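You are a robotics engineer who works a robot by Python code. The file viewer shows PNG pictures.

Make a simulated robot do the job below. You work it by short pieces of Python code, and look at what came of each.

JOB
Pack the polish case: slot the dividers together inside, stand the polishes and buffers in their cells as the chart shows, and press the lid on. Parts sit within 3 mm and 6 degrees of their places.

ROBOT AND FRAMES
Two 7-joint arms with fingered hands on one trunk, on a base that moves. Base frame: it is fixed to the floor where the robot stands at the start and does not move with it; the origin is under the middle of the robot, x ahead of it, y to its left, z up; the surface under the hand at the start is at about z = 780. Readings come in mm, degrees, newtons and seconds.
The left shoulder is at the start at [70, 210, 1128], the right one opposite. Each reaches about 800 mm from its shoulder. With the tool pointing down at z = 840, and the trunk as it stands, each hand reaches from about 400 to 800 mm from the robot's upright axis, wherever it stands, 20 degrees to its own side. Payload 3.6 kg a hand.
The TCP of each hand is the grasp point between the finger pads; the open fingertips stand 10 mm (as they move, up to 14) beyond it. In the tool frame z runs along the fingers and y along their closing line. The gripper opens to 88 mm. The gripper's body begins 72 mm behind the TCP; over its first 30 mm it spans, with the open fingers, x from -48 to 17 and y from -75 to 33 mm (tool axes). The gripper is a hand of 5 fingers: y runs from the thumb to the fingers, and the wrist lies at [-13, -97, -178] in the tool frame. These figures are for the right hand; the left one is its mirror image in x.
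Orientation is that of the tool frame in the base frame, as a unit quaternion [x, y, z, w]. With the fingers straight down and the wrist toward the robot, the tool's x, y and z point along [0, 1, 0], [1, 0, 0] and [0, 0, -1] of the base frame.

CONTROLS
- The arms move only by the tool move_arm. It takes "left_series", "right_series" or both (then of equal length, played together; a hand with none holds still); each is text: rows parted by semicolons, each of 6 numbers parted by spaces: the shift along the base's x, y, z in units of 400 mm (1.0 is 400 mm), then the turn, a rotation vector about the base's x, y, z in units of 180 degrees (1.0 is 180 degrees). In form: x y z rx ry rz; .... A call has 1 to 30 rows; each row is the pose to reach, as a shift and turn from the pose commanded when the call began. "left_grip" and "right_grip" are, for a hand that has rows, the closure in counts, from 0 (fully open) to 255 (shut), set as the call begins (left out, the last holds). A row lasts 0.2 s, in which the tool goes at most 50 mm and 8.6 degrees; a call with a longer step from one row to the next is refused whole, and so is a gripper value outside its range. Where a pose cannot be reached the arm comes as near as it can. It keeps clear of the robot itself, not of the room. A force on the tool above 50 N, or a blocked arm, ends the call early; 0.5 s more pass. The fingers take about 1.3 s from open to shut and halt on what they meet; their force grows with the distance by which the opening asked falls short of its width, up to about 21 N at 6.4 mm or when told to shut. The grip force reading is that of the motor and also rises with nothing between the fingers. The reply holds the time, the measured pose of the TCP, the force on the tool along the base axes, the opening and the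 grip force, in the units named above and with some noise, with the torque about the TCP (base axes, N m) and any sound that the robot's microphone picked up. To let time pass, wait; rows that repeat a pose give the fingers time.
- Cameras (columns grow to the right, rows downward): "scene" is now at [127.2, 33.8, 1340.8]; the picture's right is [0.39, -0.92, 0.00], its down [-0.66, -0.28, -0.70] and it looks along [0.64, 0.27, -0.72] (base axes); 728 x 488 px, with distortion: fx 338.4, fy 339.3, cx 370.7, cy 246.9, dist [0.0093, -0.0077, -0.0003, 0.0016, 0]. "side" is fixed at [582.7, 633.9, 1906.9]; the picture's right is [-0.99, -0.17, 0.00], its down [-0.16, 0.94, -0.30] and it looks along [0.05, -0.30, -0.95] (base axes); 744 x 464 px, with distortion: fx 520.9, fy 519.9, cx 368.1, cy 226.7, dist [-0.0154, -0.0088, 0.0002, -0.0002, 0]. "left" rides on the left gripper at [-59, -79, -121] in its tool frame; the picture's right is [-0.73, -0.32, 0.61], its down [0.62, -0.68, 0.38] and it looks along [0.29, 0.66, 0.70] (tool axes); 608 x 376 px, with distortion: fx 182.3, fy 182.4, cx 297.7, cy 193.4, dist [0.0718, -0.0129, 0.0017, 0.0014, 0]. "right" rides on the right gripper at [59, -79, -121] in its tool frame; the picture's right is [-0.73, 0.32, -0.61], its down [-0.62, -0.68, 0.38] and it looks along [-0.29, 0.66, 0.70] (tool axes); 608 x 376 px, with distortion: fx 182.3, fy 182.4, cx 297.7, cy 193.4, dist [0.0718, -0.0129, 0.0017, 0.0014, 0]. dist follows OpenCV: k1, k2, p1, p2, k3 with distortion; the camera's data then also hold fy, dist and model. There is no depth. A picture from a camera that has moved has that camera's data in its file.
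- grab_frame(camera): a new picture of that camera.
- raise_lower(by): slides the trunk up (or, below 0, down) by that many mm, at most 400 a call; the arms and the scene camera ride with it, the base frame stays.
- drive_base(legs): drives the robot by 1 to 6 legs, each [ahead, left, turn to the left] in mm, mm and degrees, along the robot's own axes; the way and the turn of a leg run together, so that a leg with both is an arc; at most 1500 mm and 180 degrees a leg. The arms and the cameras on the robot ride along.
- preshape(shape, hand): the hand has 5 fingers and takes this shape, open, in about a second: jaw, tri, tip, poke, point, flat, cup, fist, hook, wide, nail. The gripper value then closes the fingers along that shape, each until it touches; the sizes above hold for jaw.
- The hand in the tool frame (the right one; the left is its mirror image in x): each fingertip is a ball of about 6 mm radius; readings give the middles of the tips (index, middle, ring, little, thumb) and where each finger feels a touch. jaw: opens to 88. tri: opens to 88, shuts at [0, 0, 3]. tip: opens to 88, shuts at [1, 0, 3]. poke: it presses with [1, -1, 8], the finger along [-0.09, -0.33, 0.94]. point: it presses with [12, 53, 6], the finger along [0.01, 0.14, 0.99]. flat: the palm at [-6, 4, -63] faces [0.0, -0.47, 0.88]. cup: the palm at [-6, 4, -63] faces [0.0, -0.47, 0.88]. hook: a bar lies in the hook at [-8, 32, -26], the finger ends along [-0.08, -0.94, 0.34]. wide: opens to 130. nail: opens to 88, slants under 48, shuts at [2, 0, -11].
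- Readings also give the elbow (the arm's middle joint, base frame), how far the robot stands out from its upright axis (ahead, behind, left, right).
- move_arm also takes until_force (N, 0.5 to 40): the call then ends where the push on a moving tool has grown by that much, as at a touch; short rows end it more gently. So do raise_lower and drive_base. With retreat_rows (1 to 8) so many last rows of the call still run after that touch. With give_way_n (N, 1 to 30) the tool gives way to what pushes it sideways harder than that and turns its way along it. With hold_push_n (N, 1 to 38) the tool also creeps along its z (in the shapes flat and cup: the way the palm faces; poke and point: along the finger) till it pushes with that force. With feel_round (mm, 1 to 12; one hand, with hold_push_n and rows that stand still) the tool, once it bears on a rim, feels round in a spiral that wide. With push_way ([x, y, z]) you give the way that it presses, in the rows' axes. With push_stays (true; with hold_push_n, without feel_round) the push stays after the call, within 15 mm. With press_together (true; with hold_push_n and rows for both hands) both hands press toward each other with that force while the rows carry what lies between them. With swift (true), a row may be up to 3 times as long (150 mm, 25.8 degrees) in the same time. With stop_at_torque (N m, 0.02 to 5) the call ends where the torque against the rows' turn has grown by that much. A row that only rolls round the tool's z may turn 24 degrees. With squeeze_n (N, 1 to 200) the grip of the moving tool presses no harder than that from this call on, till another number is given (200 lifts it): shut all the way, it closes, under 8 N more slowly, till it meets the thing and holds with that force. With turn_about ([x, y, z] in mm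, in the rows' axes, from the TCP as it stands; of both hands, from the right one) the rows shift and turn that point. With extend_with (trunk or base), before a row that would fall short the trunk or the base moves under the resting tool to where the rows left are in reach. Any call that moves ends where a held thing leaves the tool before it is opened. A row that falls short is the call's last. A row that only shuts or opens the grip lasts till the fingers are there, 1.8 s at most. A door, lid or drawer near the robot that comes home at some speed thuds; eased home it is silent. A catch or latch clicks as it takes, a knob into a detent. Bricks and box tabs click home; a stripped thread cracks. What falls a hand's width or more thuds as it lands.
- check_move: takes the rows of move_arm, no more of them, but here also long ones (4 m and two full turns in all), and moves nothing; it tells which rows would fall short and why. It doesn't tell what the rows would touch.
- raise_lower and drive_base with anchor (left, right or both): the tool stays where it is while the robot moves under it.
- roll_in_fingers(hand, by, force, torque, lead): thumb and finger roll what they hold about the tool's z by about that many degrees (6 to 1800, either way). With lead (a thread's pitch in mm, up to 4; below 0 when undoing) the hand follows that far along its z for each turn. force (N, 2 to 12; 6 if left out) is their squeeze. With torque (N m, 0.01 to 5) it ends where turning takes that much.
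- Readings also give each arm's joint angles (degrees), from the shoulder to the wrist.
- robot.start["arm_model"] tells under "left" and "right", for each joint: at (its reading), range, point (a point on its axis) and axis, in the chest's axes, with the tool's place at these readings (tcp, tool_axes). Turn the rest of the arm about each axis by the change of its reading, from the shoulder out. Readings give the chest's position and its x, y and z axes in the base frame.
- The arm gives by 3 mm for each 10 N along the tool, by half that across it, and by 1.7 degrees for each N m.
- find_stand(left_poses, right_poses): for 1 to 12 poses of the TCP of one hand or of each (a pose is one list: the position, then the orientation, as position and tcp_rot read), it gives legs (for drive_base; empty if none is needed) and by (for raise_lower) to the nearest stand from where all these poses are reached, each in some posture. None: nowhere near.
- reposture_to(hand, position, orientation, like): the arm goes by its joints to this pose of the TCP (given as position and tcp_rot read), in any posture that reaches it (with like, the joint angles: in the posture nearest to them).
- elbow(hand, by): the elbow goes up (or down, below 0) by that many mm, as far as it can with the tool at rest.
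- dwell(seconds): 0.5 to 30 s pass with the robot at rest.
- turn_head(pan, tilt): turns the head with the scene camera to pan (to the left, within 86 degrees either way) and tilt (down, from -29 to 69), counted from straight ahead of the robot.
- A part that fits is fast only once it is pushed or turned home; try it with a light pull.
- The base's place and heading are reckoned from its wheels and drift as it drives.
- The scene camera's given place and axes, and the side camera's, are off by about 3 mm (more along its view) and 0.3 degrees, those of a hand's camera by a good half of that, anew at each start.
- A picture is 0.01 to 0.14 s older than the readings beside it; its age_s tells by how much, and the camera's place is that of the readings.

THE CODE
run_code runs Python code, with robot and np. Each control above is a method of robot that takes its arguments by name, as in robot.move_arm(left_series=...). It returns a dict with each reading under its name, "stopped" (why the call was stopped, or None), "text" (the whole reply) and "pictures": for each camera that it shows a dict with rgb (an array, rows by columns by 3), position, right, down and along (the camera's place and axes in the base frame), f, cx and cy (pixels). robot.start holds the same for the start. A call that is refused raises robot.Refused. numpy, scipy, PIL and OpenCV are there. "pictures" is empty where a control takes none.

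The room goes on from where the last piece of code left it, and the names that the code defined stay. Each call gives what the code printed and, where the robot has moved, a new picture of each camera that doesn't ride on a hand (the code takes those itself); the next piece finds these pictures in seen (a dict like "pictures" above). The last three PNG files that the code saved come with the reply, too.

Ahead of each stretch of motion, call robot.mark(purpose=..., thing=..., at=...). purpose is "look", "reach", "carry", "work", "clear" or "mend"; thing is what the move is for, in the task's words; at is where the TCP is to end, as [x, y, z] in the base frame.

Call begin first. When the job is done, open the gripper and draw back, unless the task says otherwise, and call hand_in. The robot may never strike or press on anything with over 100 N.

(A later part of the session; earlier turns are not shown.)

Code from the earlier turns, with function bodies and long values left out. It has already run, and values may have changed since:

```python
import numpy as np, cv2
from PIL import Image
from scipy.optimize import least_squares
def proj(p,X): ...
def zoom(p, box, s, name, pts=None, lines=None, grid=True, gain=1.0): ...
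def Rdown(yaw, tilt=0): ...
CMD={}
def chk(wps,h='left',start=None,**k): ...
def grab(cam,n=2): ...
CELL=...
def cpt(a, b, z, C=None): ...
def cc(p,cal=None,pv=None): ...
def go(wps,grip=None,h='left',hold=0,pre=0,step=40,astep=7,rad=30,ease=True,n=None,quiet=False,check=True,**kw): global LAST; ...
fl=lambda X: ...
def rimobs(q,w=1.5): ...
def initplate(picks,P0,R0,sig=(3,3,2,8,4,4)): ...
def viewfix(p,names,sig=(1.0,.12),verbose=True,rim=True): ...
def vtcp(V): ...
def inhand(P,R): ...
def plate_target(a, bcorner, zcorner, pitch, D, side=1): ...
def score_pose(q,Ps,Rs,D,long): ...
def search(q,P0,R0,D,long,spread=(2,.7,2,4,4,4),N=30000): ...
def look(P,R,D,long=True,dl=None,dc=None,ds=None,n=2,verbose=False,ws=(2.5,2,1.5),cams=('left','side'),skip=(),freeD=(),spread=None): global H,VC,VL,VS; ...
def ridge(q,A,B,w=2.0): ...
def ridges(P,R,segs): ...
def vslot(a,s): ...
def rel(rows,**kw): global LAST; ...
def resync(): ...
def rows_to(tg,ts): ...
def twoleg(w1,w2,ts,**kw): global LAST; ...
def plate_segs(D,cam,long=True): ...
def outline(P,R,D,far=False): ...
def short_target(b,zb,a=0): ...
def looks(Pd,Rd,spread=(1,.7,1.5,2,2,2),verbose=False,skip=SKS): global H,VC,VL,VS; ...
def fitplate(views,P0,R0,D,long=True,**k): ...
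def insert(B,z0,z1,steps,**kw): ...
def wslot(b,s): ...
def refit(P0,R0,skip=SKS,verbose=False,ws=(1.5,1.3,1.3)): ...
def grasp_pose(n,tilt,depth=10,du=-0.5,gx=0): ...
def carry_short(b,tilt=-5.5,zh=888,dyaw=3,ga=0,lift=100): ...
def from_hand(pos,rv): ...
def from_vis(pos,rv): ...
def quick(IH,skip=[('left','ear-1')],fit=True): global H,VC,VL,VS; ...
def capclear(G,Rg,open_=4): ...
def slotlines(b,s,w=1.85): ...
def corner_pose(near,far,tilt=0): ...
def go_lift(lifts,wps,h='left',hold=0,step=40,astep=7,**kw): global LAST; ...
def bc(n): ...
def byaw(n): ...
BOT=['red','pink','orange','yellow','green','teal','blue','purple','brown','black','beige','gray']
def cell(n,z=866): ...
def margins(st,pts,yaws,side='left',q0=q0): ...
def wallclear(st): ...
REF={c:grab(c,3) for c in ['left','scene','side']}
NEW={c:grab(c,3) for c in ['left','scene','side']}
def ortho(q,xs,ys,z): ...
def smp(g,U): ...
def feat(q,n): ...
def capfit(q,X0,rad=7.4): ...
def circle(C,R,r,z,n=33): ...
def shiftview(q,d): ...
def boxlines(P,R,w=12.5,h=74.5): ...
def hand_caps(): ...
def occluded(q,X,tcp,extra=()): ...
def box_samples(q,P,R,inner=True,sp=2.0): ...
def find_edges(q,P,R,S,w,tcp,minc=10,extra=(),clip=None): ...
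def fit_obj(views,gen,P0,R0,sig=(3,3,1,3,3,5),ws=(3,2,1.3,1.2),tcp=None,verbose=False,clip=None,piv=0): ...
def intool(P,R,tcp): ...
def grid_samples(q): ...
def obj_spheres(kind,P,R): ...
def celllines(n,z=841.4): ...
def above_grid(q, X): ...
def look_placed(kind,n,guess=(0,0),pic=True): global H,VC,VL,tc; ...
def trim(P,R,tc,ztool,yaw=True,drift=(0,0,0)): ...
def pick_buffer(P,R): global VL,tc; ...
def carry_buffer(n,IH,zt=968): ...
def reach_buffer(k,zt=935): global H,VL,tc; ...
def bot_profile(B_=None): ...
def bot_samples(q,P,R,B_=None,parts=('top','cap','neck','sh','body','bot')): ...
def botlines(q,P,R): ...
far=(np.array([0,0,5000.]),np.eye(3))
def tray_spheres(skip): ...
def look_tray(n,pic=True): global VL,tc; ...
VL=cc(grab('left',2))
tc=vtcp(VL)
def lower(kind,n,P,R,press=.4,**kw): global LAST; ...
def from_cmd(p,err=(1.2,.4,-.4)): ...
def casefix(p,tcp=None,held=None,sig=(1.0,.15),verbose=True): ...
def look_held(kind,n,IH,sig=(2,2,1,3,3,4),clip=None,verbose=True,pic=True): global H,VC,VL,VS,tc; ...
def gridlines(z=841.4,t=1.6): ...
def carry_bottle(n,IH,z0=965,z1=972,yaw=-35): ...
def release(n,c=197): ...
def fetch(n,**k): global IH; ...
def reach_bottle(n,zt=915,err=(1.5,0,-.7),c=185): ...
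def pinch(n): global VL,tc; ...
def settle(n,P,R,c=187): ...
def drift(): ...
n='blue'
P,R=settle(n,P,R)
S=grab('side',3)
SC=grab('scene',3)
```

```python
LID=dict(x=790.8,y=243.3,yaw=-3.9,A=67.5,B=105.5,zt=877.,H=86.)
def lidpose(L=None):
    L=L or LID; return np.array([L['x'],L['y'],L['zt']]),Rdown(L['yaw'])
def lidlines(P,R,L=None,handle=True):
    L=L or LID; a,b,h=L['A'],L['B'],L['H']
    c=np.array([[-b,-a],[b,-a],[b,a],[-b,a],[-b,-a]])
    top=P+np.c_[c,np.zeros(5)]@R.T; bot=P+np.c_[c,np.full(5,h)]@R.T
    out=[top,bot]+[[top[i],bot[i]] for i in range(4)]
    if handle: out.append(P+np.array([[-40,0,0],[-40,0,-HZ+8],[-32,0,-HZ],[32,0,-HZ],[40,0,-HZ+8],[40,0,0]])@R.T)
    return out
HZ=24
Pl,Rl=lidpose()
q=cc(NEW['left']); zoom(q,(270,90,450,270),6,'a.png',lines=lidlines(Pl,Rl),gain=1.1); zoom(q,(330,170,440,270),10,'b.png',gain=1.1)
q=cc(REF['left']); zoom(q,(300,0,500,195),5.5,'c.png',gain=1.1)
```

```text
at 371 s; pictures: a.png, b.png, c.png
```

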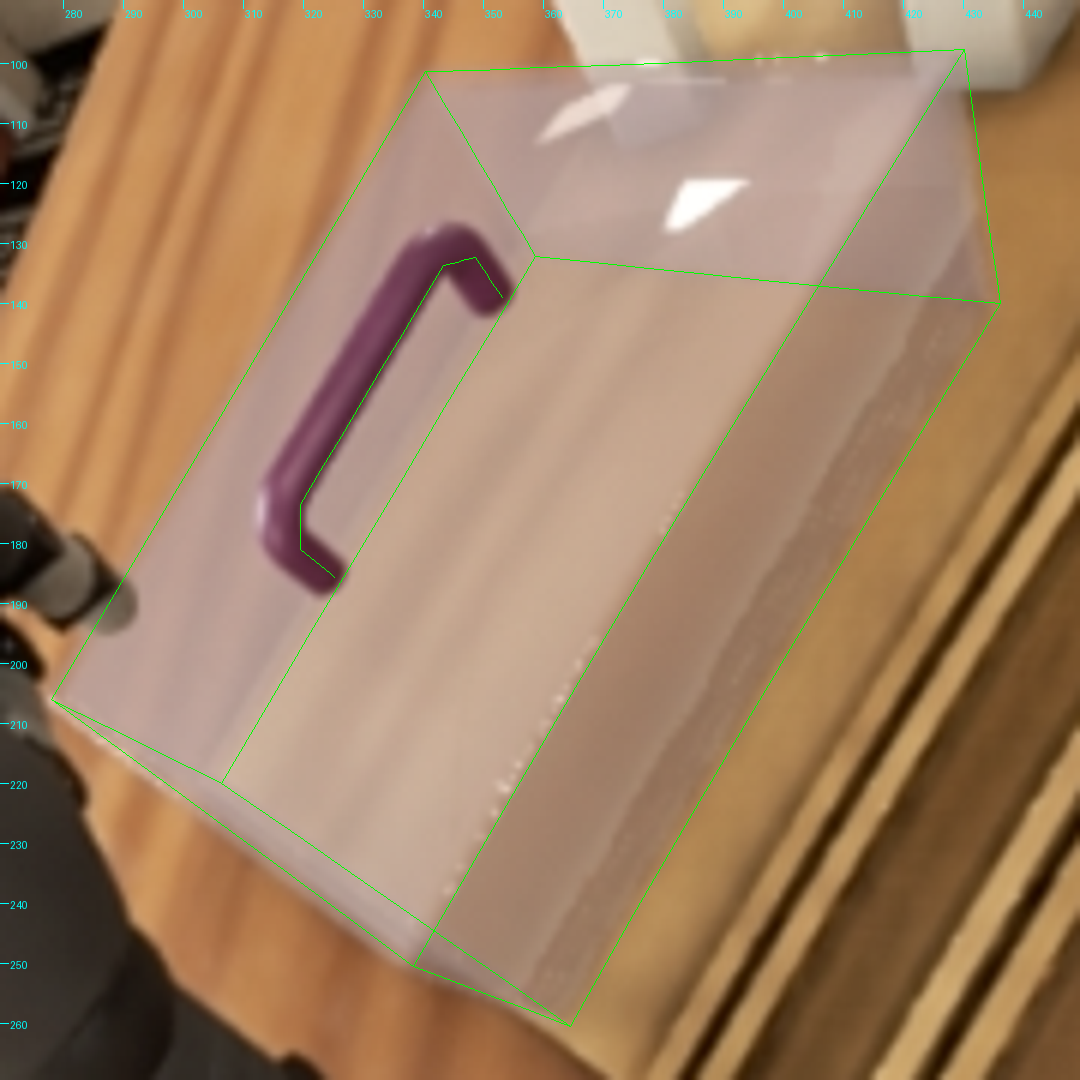

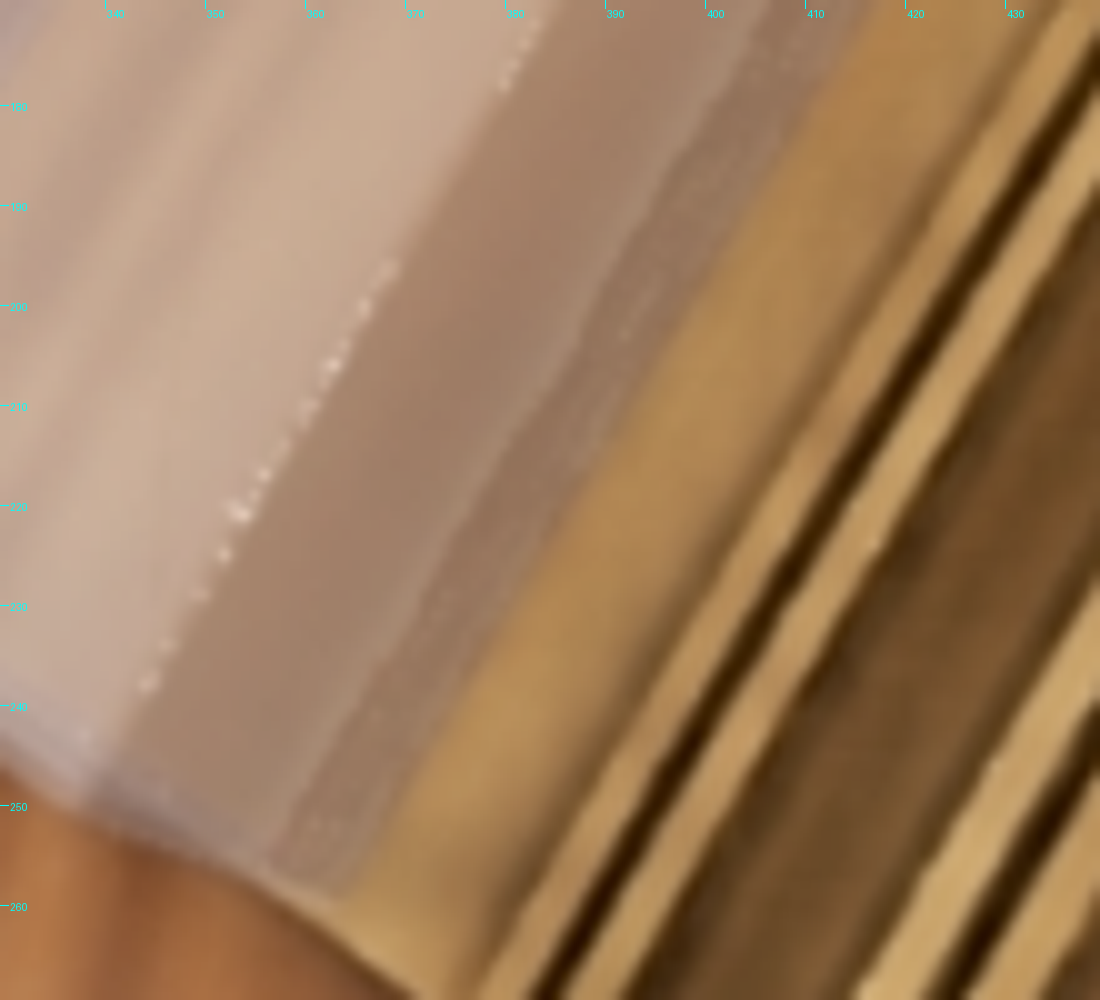

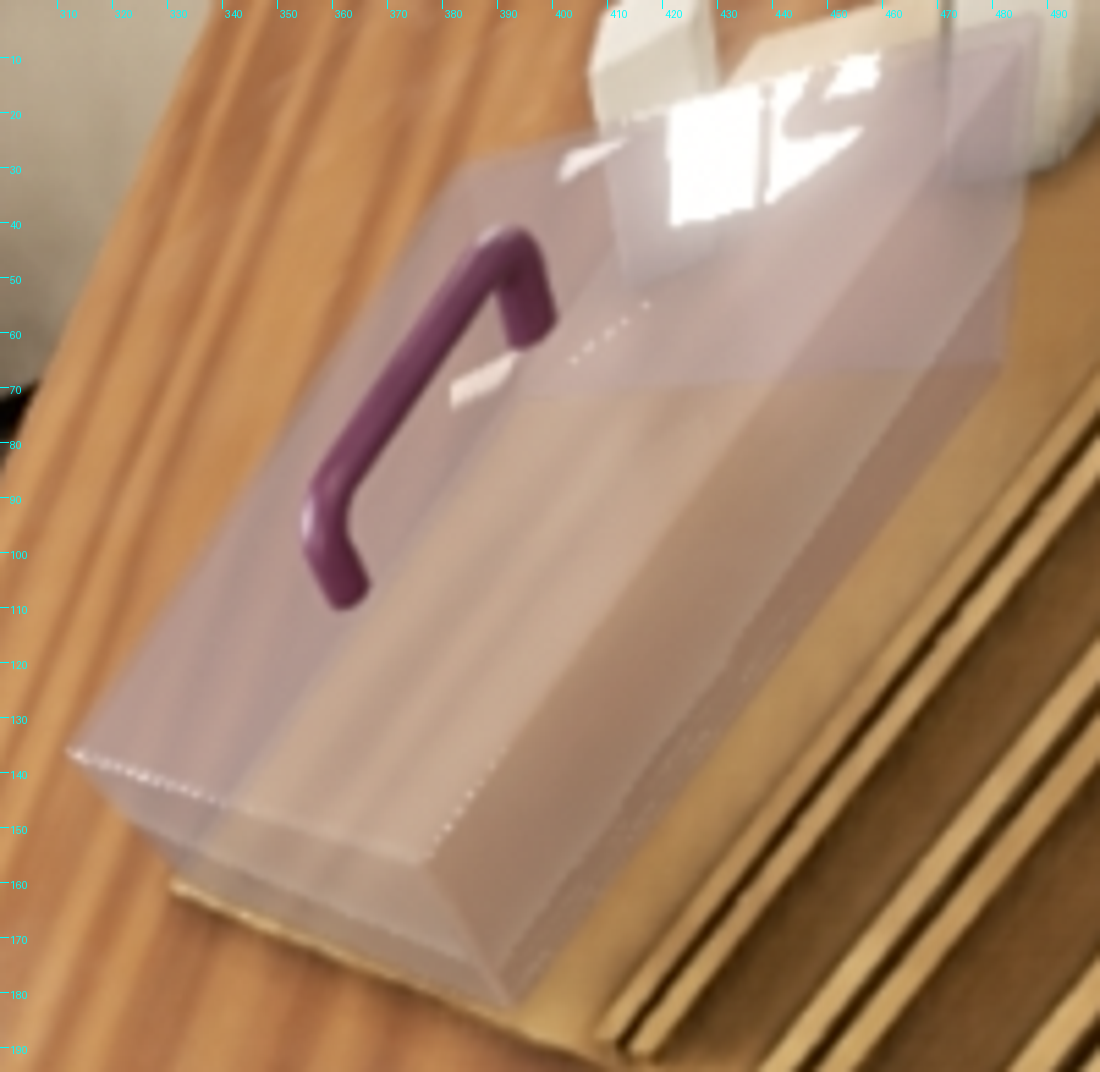

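```python
def cuboid_samples(q,P,R,w,h,inner=False,sp=3.0,pol=0,skip=()):
    c=R.T@(q['position']-P); out=[]
    F={'+x':(np.array([1,0,0.]),c[0]>w[0]),'-x':(np.array([-1,0,0.]),c[0]<-w[0]),'+y':(np.array([0,1,0.]),c[1]>w[1]),'-y':(np.array([0,-1,0.]),c[1]<-w[1]),'t':(np.array([0,0,-1.]),c[2]<0),'b':(np.array([0,0,1.]),False)}
    ext=np.array([w[0],w[1],h/2]); mid=np.array([0,0,h/2]); ks=list(F); mm=np.linalg.norm(c)/q['f']
    for i in range(6):
        for j in range(i+1,6):
            n1,v1=F[ks[i]]; n2,v2=F[ks[j]]
            if abs(n1@n2)>.5 or not(v1 or v2) or (v1 and v2 and not inner) or ks[i]+ks[j] in skip: continue
            t=np.cross(n1,n2); L=abs(t@ext)-4; m=mid+(n1+n2)*ext
            for s in np.linspace(-L,L,max(3,int(2*L/mm/sp/1.3))):
                X=m+t*s; u=proj(q,P+R@X)[0]
                if 4<u[0]<q['rgb'].shape[1]-5 and 4<u[1]<q['rgb'].shape[0]-5: out.append((X,t,(n2 if v1 else n1)+(0 if v1 and v2 else .3)*(n1+n2),pol,ks[i]+ks[j]))
    return out
def handle_samples(q,P,R,hz,hr,hx=40,xs=None):
    c=R.T@(q['position']-P); out=[]
    def tube(A,t,nm):
        d=c-A; nrm=np.cross(t,d); nrm/=np.linalg.norm(nrm)
        for s in(-1,1): out.append((A+s*hr*nrm,t,s*nrm,-1,nm))
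    for x in (np.arange(-26,26.1,4) if xs is None else xs): tube(np.array([x,0,-hz]),np.array([1.,0,0]),'bar')
    for s in(-1,1):
        for z in (-3,-6,-9,-12): tube(np.array([s*hx,0,z]),np.array([0,0,1.]),'leg%d'%s)
    return out
vs=[cc(S),cc(SC),cc(NEW['scene']),cc(REF['scene']),cc(NEW['left']),cc(REF['left'])]
keys=['x','y','yaw','A','B','zt','H','hz','hr','hx']; LID.update(hz=27,hr=5.,hx=40.)
sv=np.zeros((len(vs),3))
for w in (2.5,2,1.5,1.3):
    Pl,Rl=lidpose(); OB=[]
    for q,s in zip(vs,sv):
        q=shiftview(q,s)
        o1=find_edges(q,Pl,Rl,cuboid_samples(q,Pl,Rl,(LID['B'],LID['A']),LID['H']),w,far,minc=8)
        o2=find_edges(q,Pl,Rl,handle_samples(q,Pl,Rl,LID['hz'],LID['hr'],LID['hx']),w,far,minc=20); OB.append((o1,o2))
    L0=dict(LID)
    def res(x):
        L=dict(zip(keys,x[:len(keys)])); Pn,Rn=lidpose(L); out=[]
        for k,(q,(o1,o2)) in enumerate(zip(vs,OB)):
            q=shiftview(q,x[len(keys)+3*k:][:3])
            M=np.array([o[0] for o in o1])*[L['B']/L0['B'],L['A']/L0['A'],L['H']/L0['H']]
            M2=[]
            for o in o2:
                ctr=np.array([o[0][0],0,-L0['hz']]) if o[3]=='bar' else np.array([np.sign(o[0][0])*L0['hx'],0,o[0][2]])
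                cn=np.array([o[0][0],0,-L['hz']]) if o[3]=='bar' else np.array([np.sign(o[0][0])*L['hx'],0,o[0][2]])
                M2.append(cn+(o[0]-ctr)*L['hr']/L0['hr'])
            M=np.vstack([M,M2]); U=np.array([o[1] for o in o1+o2]); N=np.array([o[2] for o in o1+o2])
            out.append(np.sum((proj(q,Pn+M@Rn.T)-U)*N,1))
        return out
    def f(x):
        e=np.concatenate(res(x))/.3; return np.r_[np.sign(e)*np.sqrt(np.log1p(e**2))*.5,(x[len(keys):].reshape(-1,3)/np.array([.3,.3,.3,.3,1.2,1.2])[:,None]).ravel()]
    x=least_squares(f,np.r_[[LID[k] for k in keys],sv.ravel()]).x; LID.update(zip(keys,x)); sv=x[len(keys):].reshape(-1,3)
print({k:round(float(v),2) for k,v in LID.items()},sv)
for q,e,(o1,o2) in zip(vs,res(x),OB):
    nm=np.array([o[3] for o in o1+o2]); print(q['cam'],' '.join('%s:%d/%.2f'%(k,(nm==k).sum(),np.median(e[nm==k])) for k in dict.fromkeys(nm)))
HZ=LID['hz']; Pl,Rl=lidpose()
q=shiftview(vs[5],sv[5])
band=lambda z:[Pl+np.array([[-LID['B'],-LID['A'],z],[LID['B'],-LID['A'],z],[LID['B'],LID['A'],z]])@Rl.T]
zoom(q,(300,0,500,195),5.5,'a.png',lines=lidlines(Pl,Rl)+band(LID['H']-25),gain=1.1)
# the case's outside, from the last hand picture
q=VL
def rect(a,b,z): return [cpt(x,y,z) for x,y in[(-a,-b),(a,-b),(a,b),(-a,b),(-a,-b)]]
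zoom(q,(300,200,420,320),9,'b.png',lines=[rect(64,102,831),rect(64,102,795),rect(74,112,795),rect(74,112,780)],gain=1.8)
zoom(q,(300,200,420,320),9,'c.png',gain=1.8)
```

```text
{'x': 791.36, 'y': 243.29, 'yaw': -4.0, 'A': 68.01, 'B': 106.21, 'zt': 877.01, 'H': 86.55, 'hz': 28.33, 'hr': 5.51, 'hx': 39.81} [[ 0.19 -0.15  0.09]
 [-0.11  0.06 -0.03]
 [-0.04  0.07  0.04]
 [-0.    0.17 -0.08]
 [-1.04 -0.98 -0.57]
 [ 0.43 -1.32  0.24]]
side +x+y:8/0.02 +xb:3/-0.27 -x-y:9/0.00 -xt:15/0.20 +yt:24/-0.19 -yb:15/-0.20 bar:27/-0.10 leg-1:4/-0.06 leg1:8/0.15
scene +x-y:8/0.50 +xt:14/0.11 -x+y:9/0.21 -xb:10/0.31 +yt:20/-0.08 -yb:23/0.20 bar:28/0.15 leg-1:8/-0.05 leg1:8/-0.10
scene +x-y:9/0.01 +xt:15/-0.08 -x+y:9/0.01 -xb:15/0.11 +yt:19/0.11 -yb:23/0.10 bar:28/0.05 leg-1:8/-0.05 leg1:8/-0.10
scene +x-y:9/0.41 +xt:15/-0.28 -x-y:8/-0.10 -xt:15/-0.10 +yt:24/-0.09 -yb:24/0.01 bar:28/-0.00 leg-1:8/0.05 leg1:8/0.00
left +x-y:12/0.20 +xt:21/-0.19 -x-y:12/0.38 -xt:20/0.00 +yt:30/0.10 -yb:32/-0.02 bar:28/-0.01 leg-1:8/0.10 leg1:8/0.15
left +x+y:8/0.27 +xb:4/-0.17 -x-y:9/-0.00 -xt:15/-0.01 +yt:27/0.20 -yb:27/-0.08 bar:28/-0.09 leg-1:8/0.02 leg1:8/0.05
at 371 s; pictures: a.png, b.png, c.png
```

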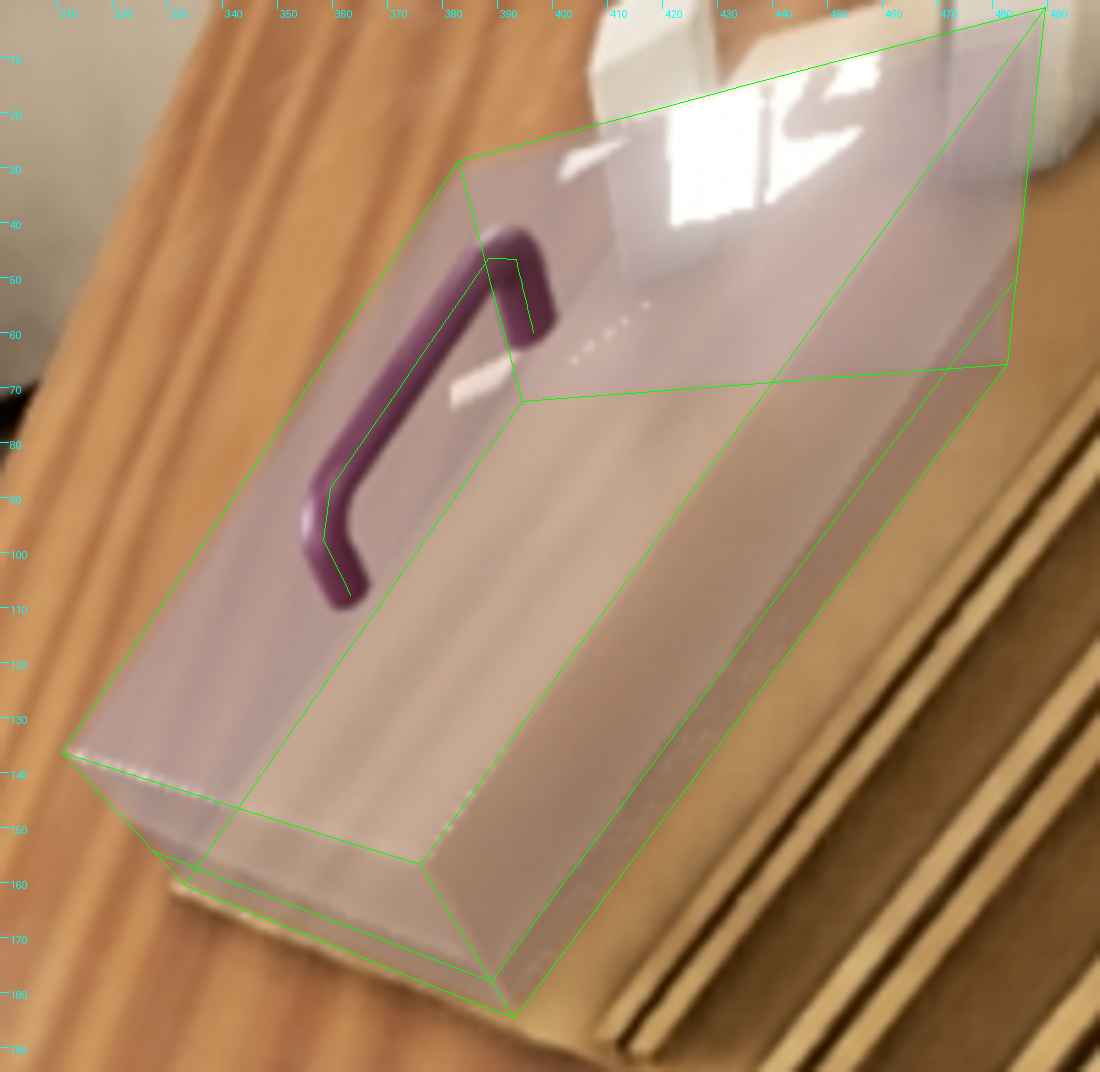

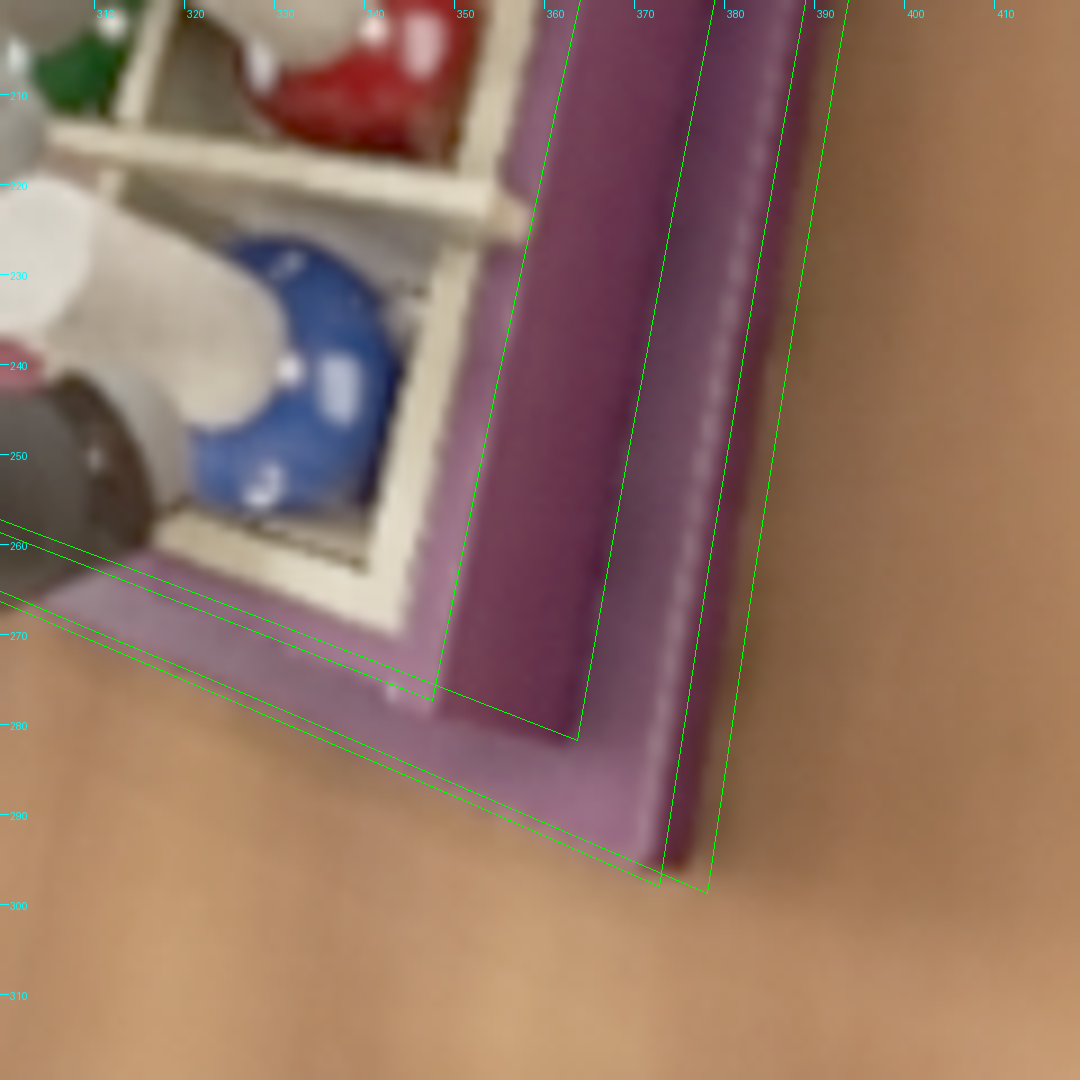

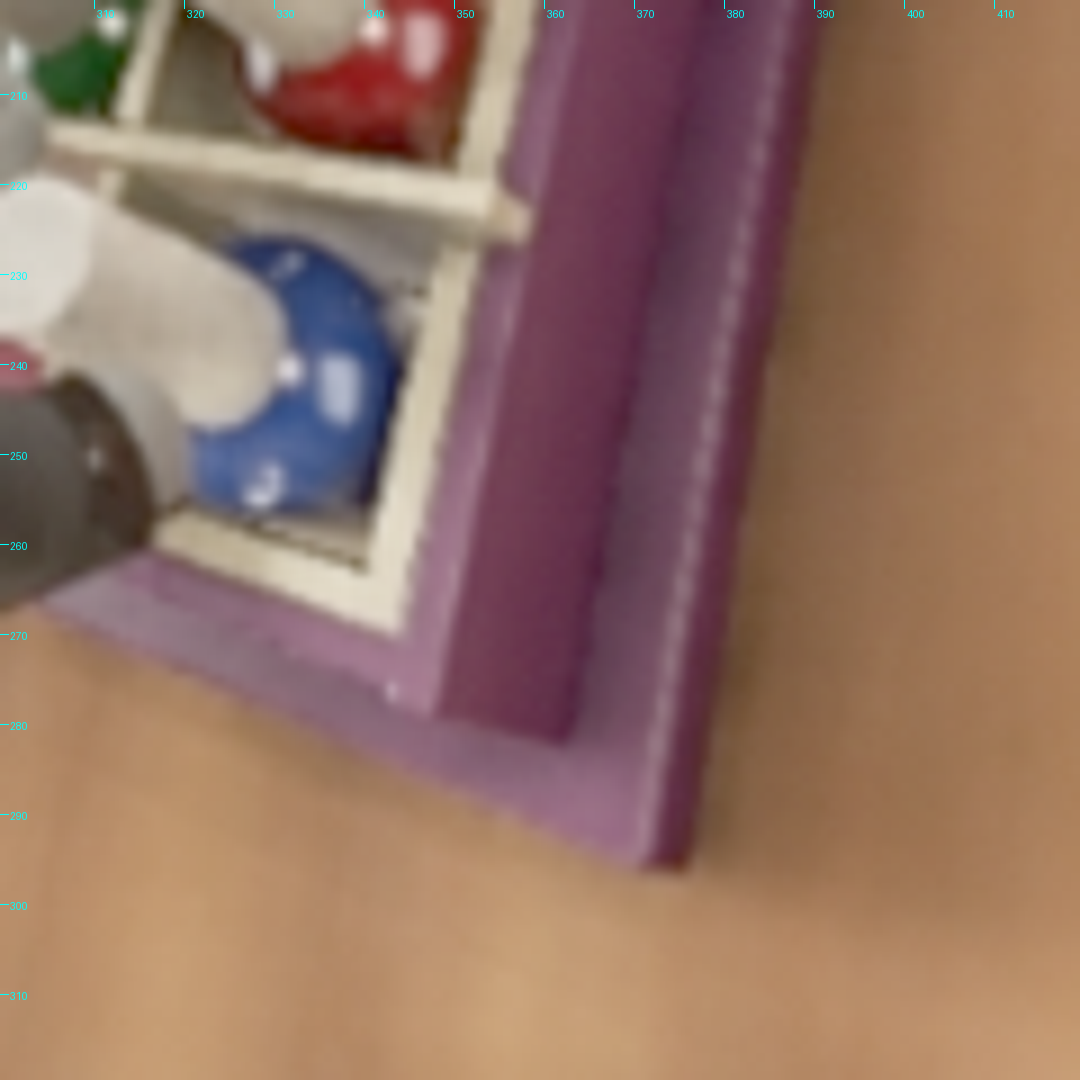

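```python
HZ=LID['hz']; Pl,Rl=lidpose(); Rg=Rdown(LID['yaw']-.2)
G=Pl+[0,0,HZ+1.7]+Rg@[.4,.6,0]-[1.2,.8,-.8]; p0,R0=CMD['left']
wp=[(np.r_[p0[:2],945],R0,35),(np.r_[G[:2],960],Rg,25),(G+[0,0,20],Rg)]
t=chk(wp+[(G,Rg)]); assert t.startswith('every row')
robot.mark(purpose='reach',thing='lid',at=fl(G))
r=go(wp,hold=1,astep=7.5,step=42); print(r['left_fingertips'])
H={c:grab(c,3) for c in ['left','scene','side']}
def lid_samples(q,P,R,skip=()):
    S_=cuboid_samples(q,P,R,(LID['B'],LID['A']),LID['H'],skip=skip,sp=2.2)
    return S_+handle_samples(q,P,R,LID['hz'],LID['hr'],LID['hx'],xs=np.arange(-28,28.1,2))
VL=cc(H['left'],pv=from_cmd(H['left'])); tc=vtcp(VL)
P,R=fit_obj([VL],lid_samples,Pl,Rl,sig=(2,2,1.5,.3,.3,.5),tcp=tc,verbose=True); print(P-Pl,intool(P,R,tc))
zoom(VL,(190,90,480,376),4,'a.png',lines=lidlines(P,R)); zoom(VL,(190,90,480,376),4,'b.png')
# the finished contents, seen from the fixed camera
VS=casefix(H['side'],tcp=tc,sig=(.5,.03)); zoom(VS,(285,283,375,410),8,'c.png',pts=[cell(k,873.7 if k in BOT else 871.8) for k in CELL],gain=1.2)
```

```text
15 every row is in reach
left fingertips at the last pose, as now bent (base frame): [[809.0, 243.0, 903.0], [787.0, 253.0, 947.0], [786.0, 266.0, 954.0], [786.0, 276.0, 959.0], [772.0, 246.0, 905.0]]
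t 375.1 stop None | pos [791.7 244.5 927. ] err [ 0.91  1.65 -0.84] rerr [0.25 0.23 0.22] | F [-0.2, 0.3, -0.1] T [0.02, 0.03, -0.02] w 22.1 g 0.1 | q [63.9, 36.8, -67.9, 88.6, 40.6, -70.8, 52.0]
[[0.4, 18.7, 4.2], [6.6, -3.9, -39.9], [21.2, -6.0, -46.4], [31.4, -6.9, -52.4], [-0.7, -19.1, 2.0]]
   left +x-y:17/-0.09 +xt:24/-0.00 -x-y:10/-0.83 -xt:38/-0.21 +yt:37/0.02 -yb:62/0.07 bar:32/-0.52 leg-1:8/-0.13
[ 0.37 -0.91 -0.98] (array([-1.01, -0.08, 51.41]), array([-0.13, -0.19,  0.21]))
side rim 91 grid 0 pv [-0.02  0.07  0.09  0.    0.    0.  ] from prior [-0.02  0.07  0.09  0.    0.    0.  ] mad 0.1
at 375 s; pictures: scene, side, a.png, b.png, c.png
```

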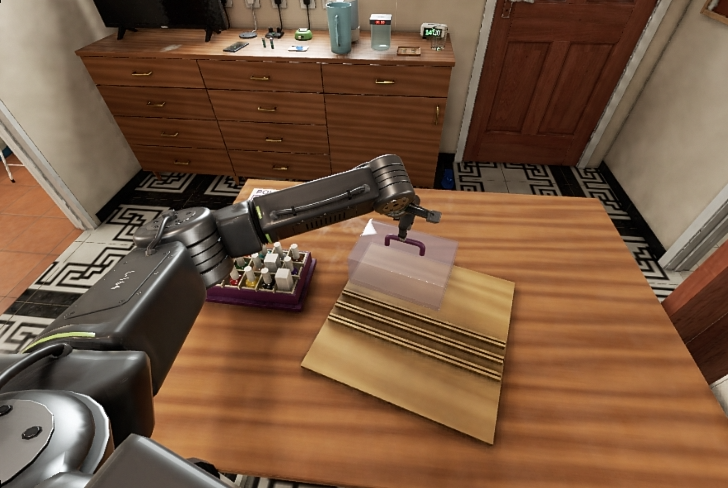

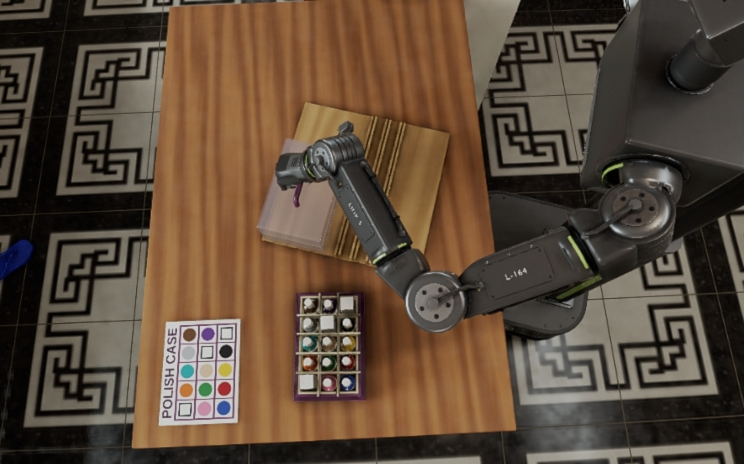

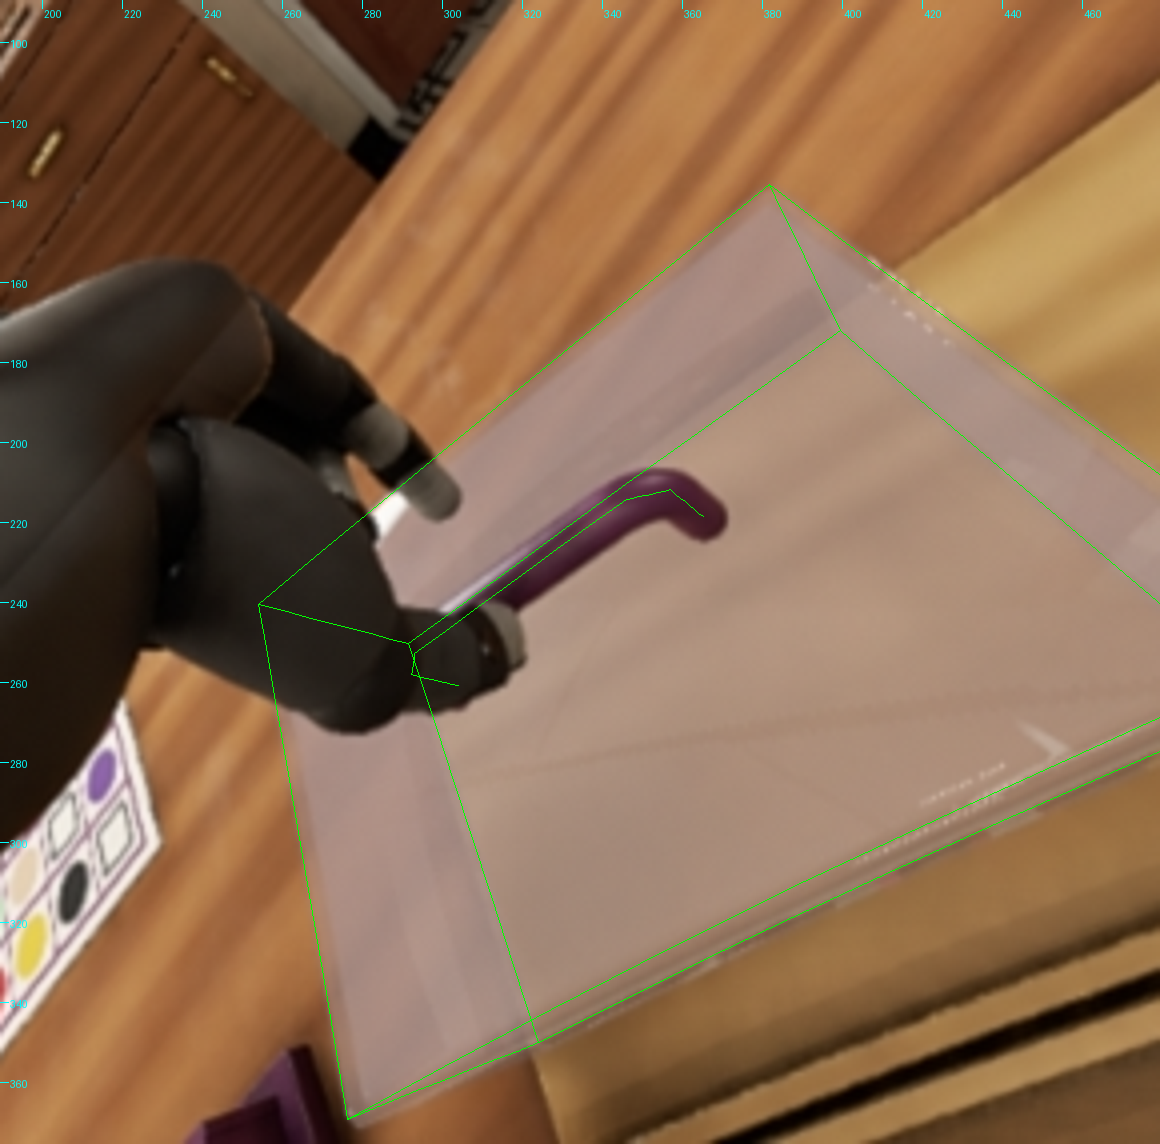

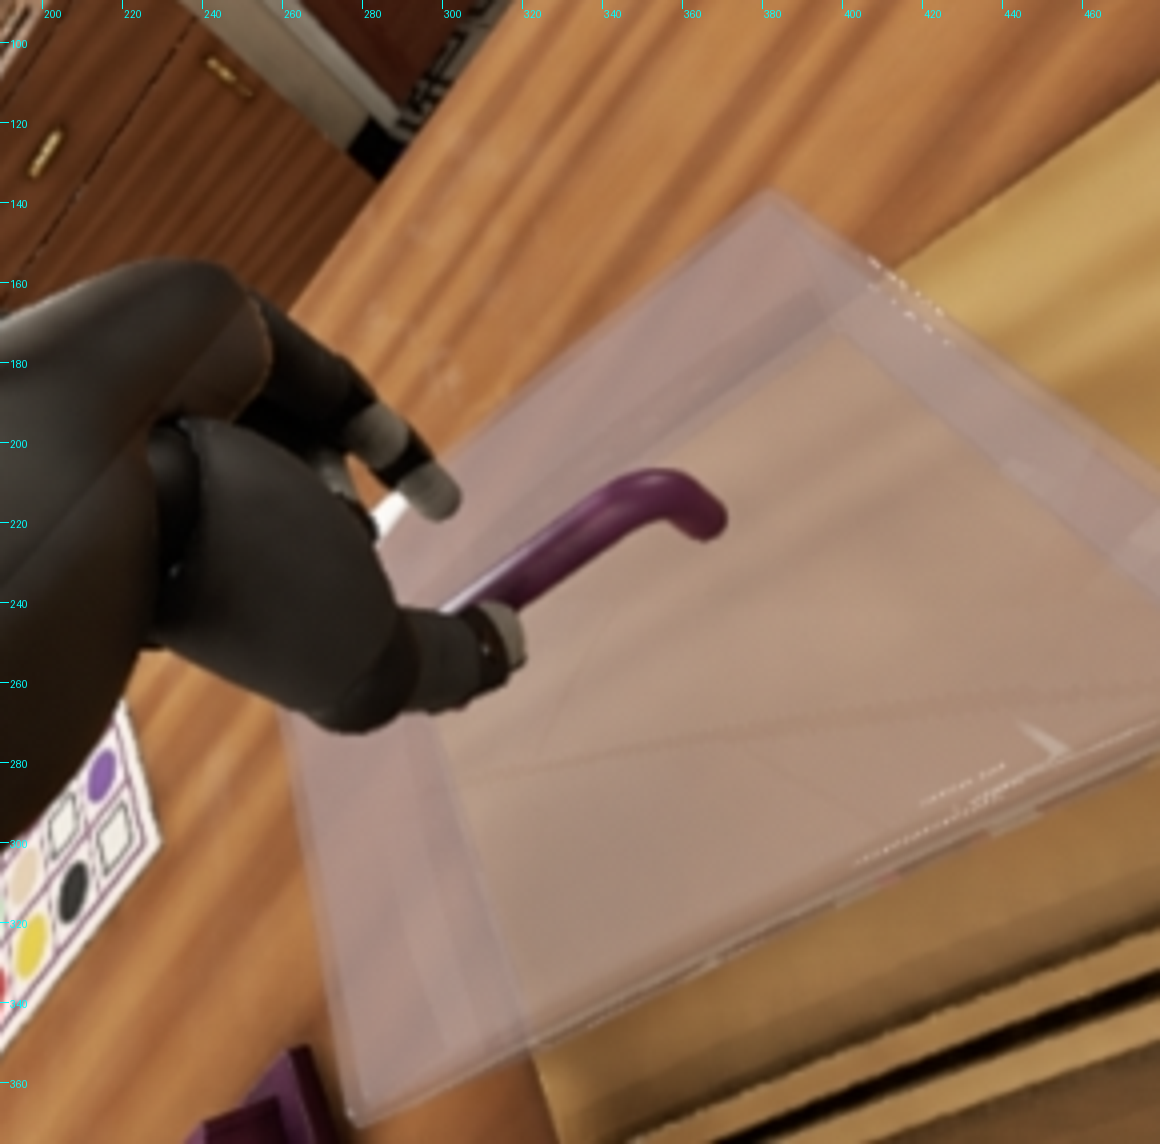

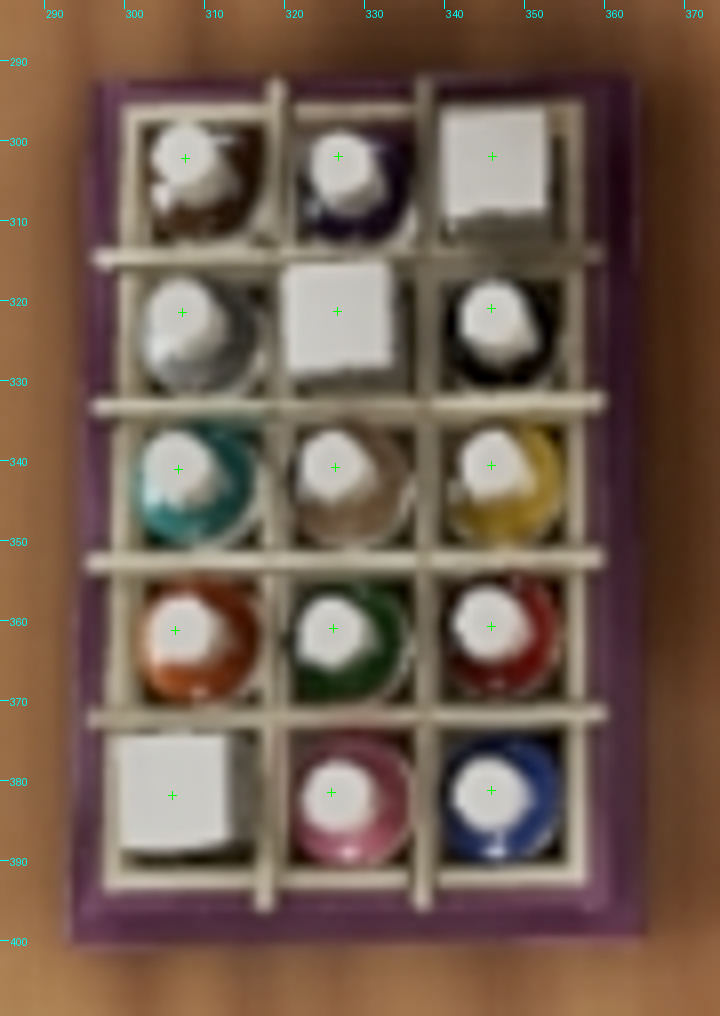

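```python
pl=grab('left',3); ps=grab('scene',3); pd=grab('side',3)
Image.fromarray(pl['rgb']).resize((1216,752),Image.BICUBIC).save('l.png')
Image.fromarray(ps['rgb']).resize((1456,976),Image.BICUBIC).save('s.png')
Image.fromarray(pd['rgb']).resize((1488,928),Image.BICUBIC).save('d.png')
```

```text
at 375 s; pictures: l.png, s.png, d.png
```

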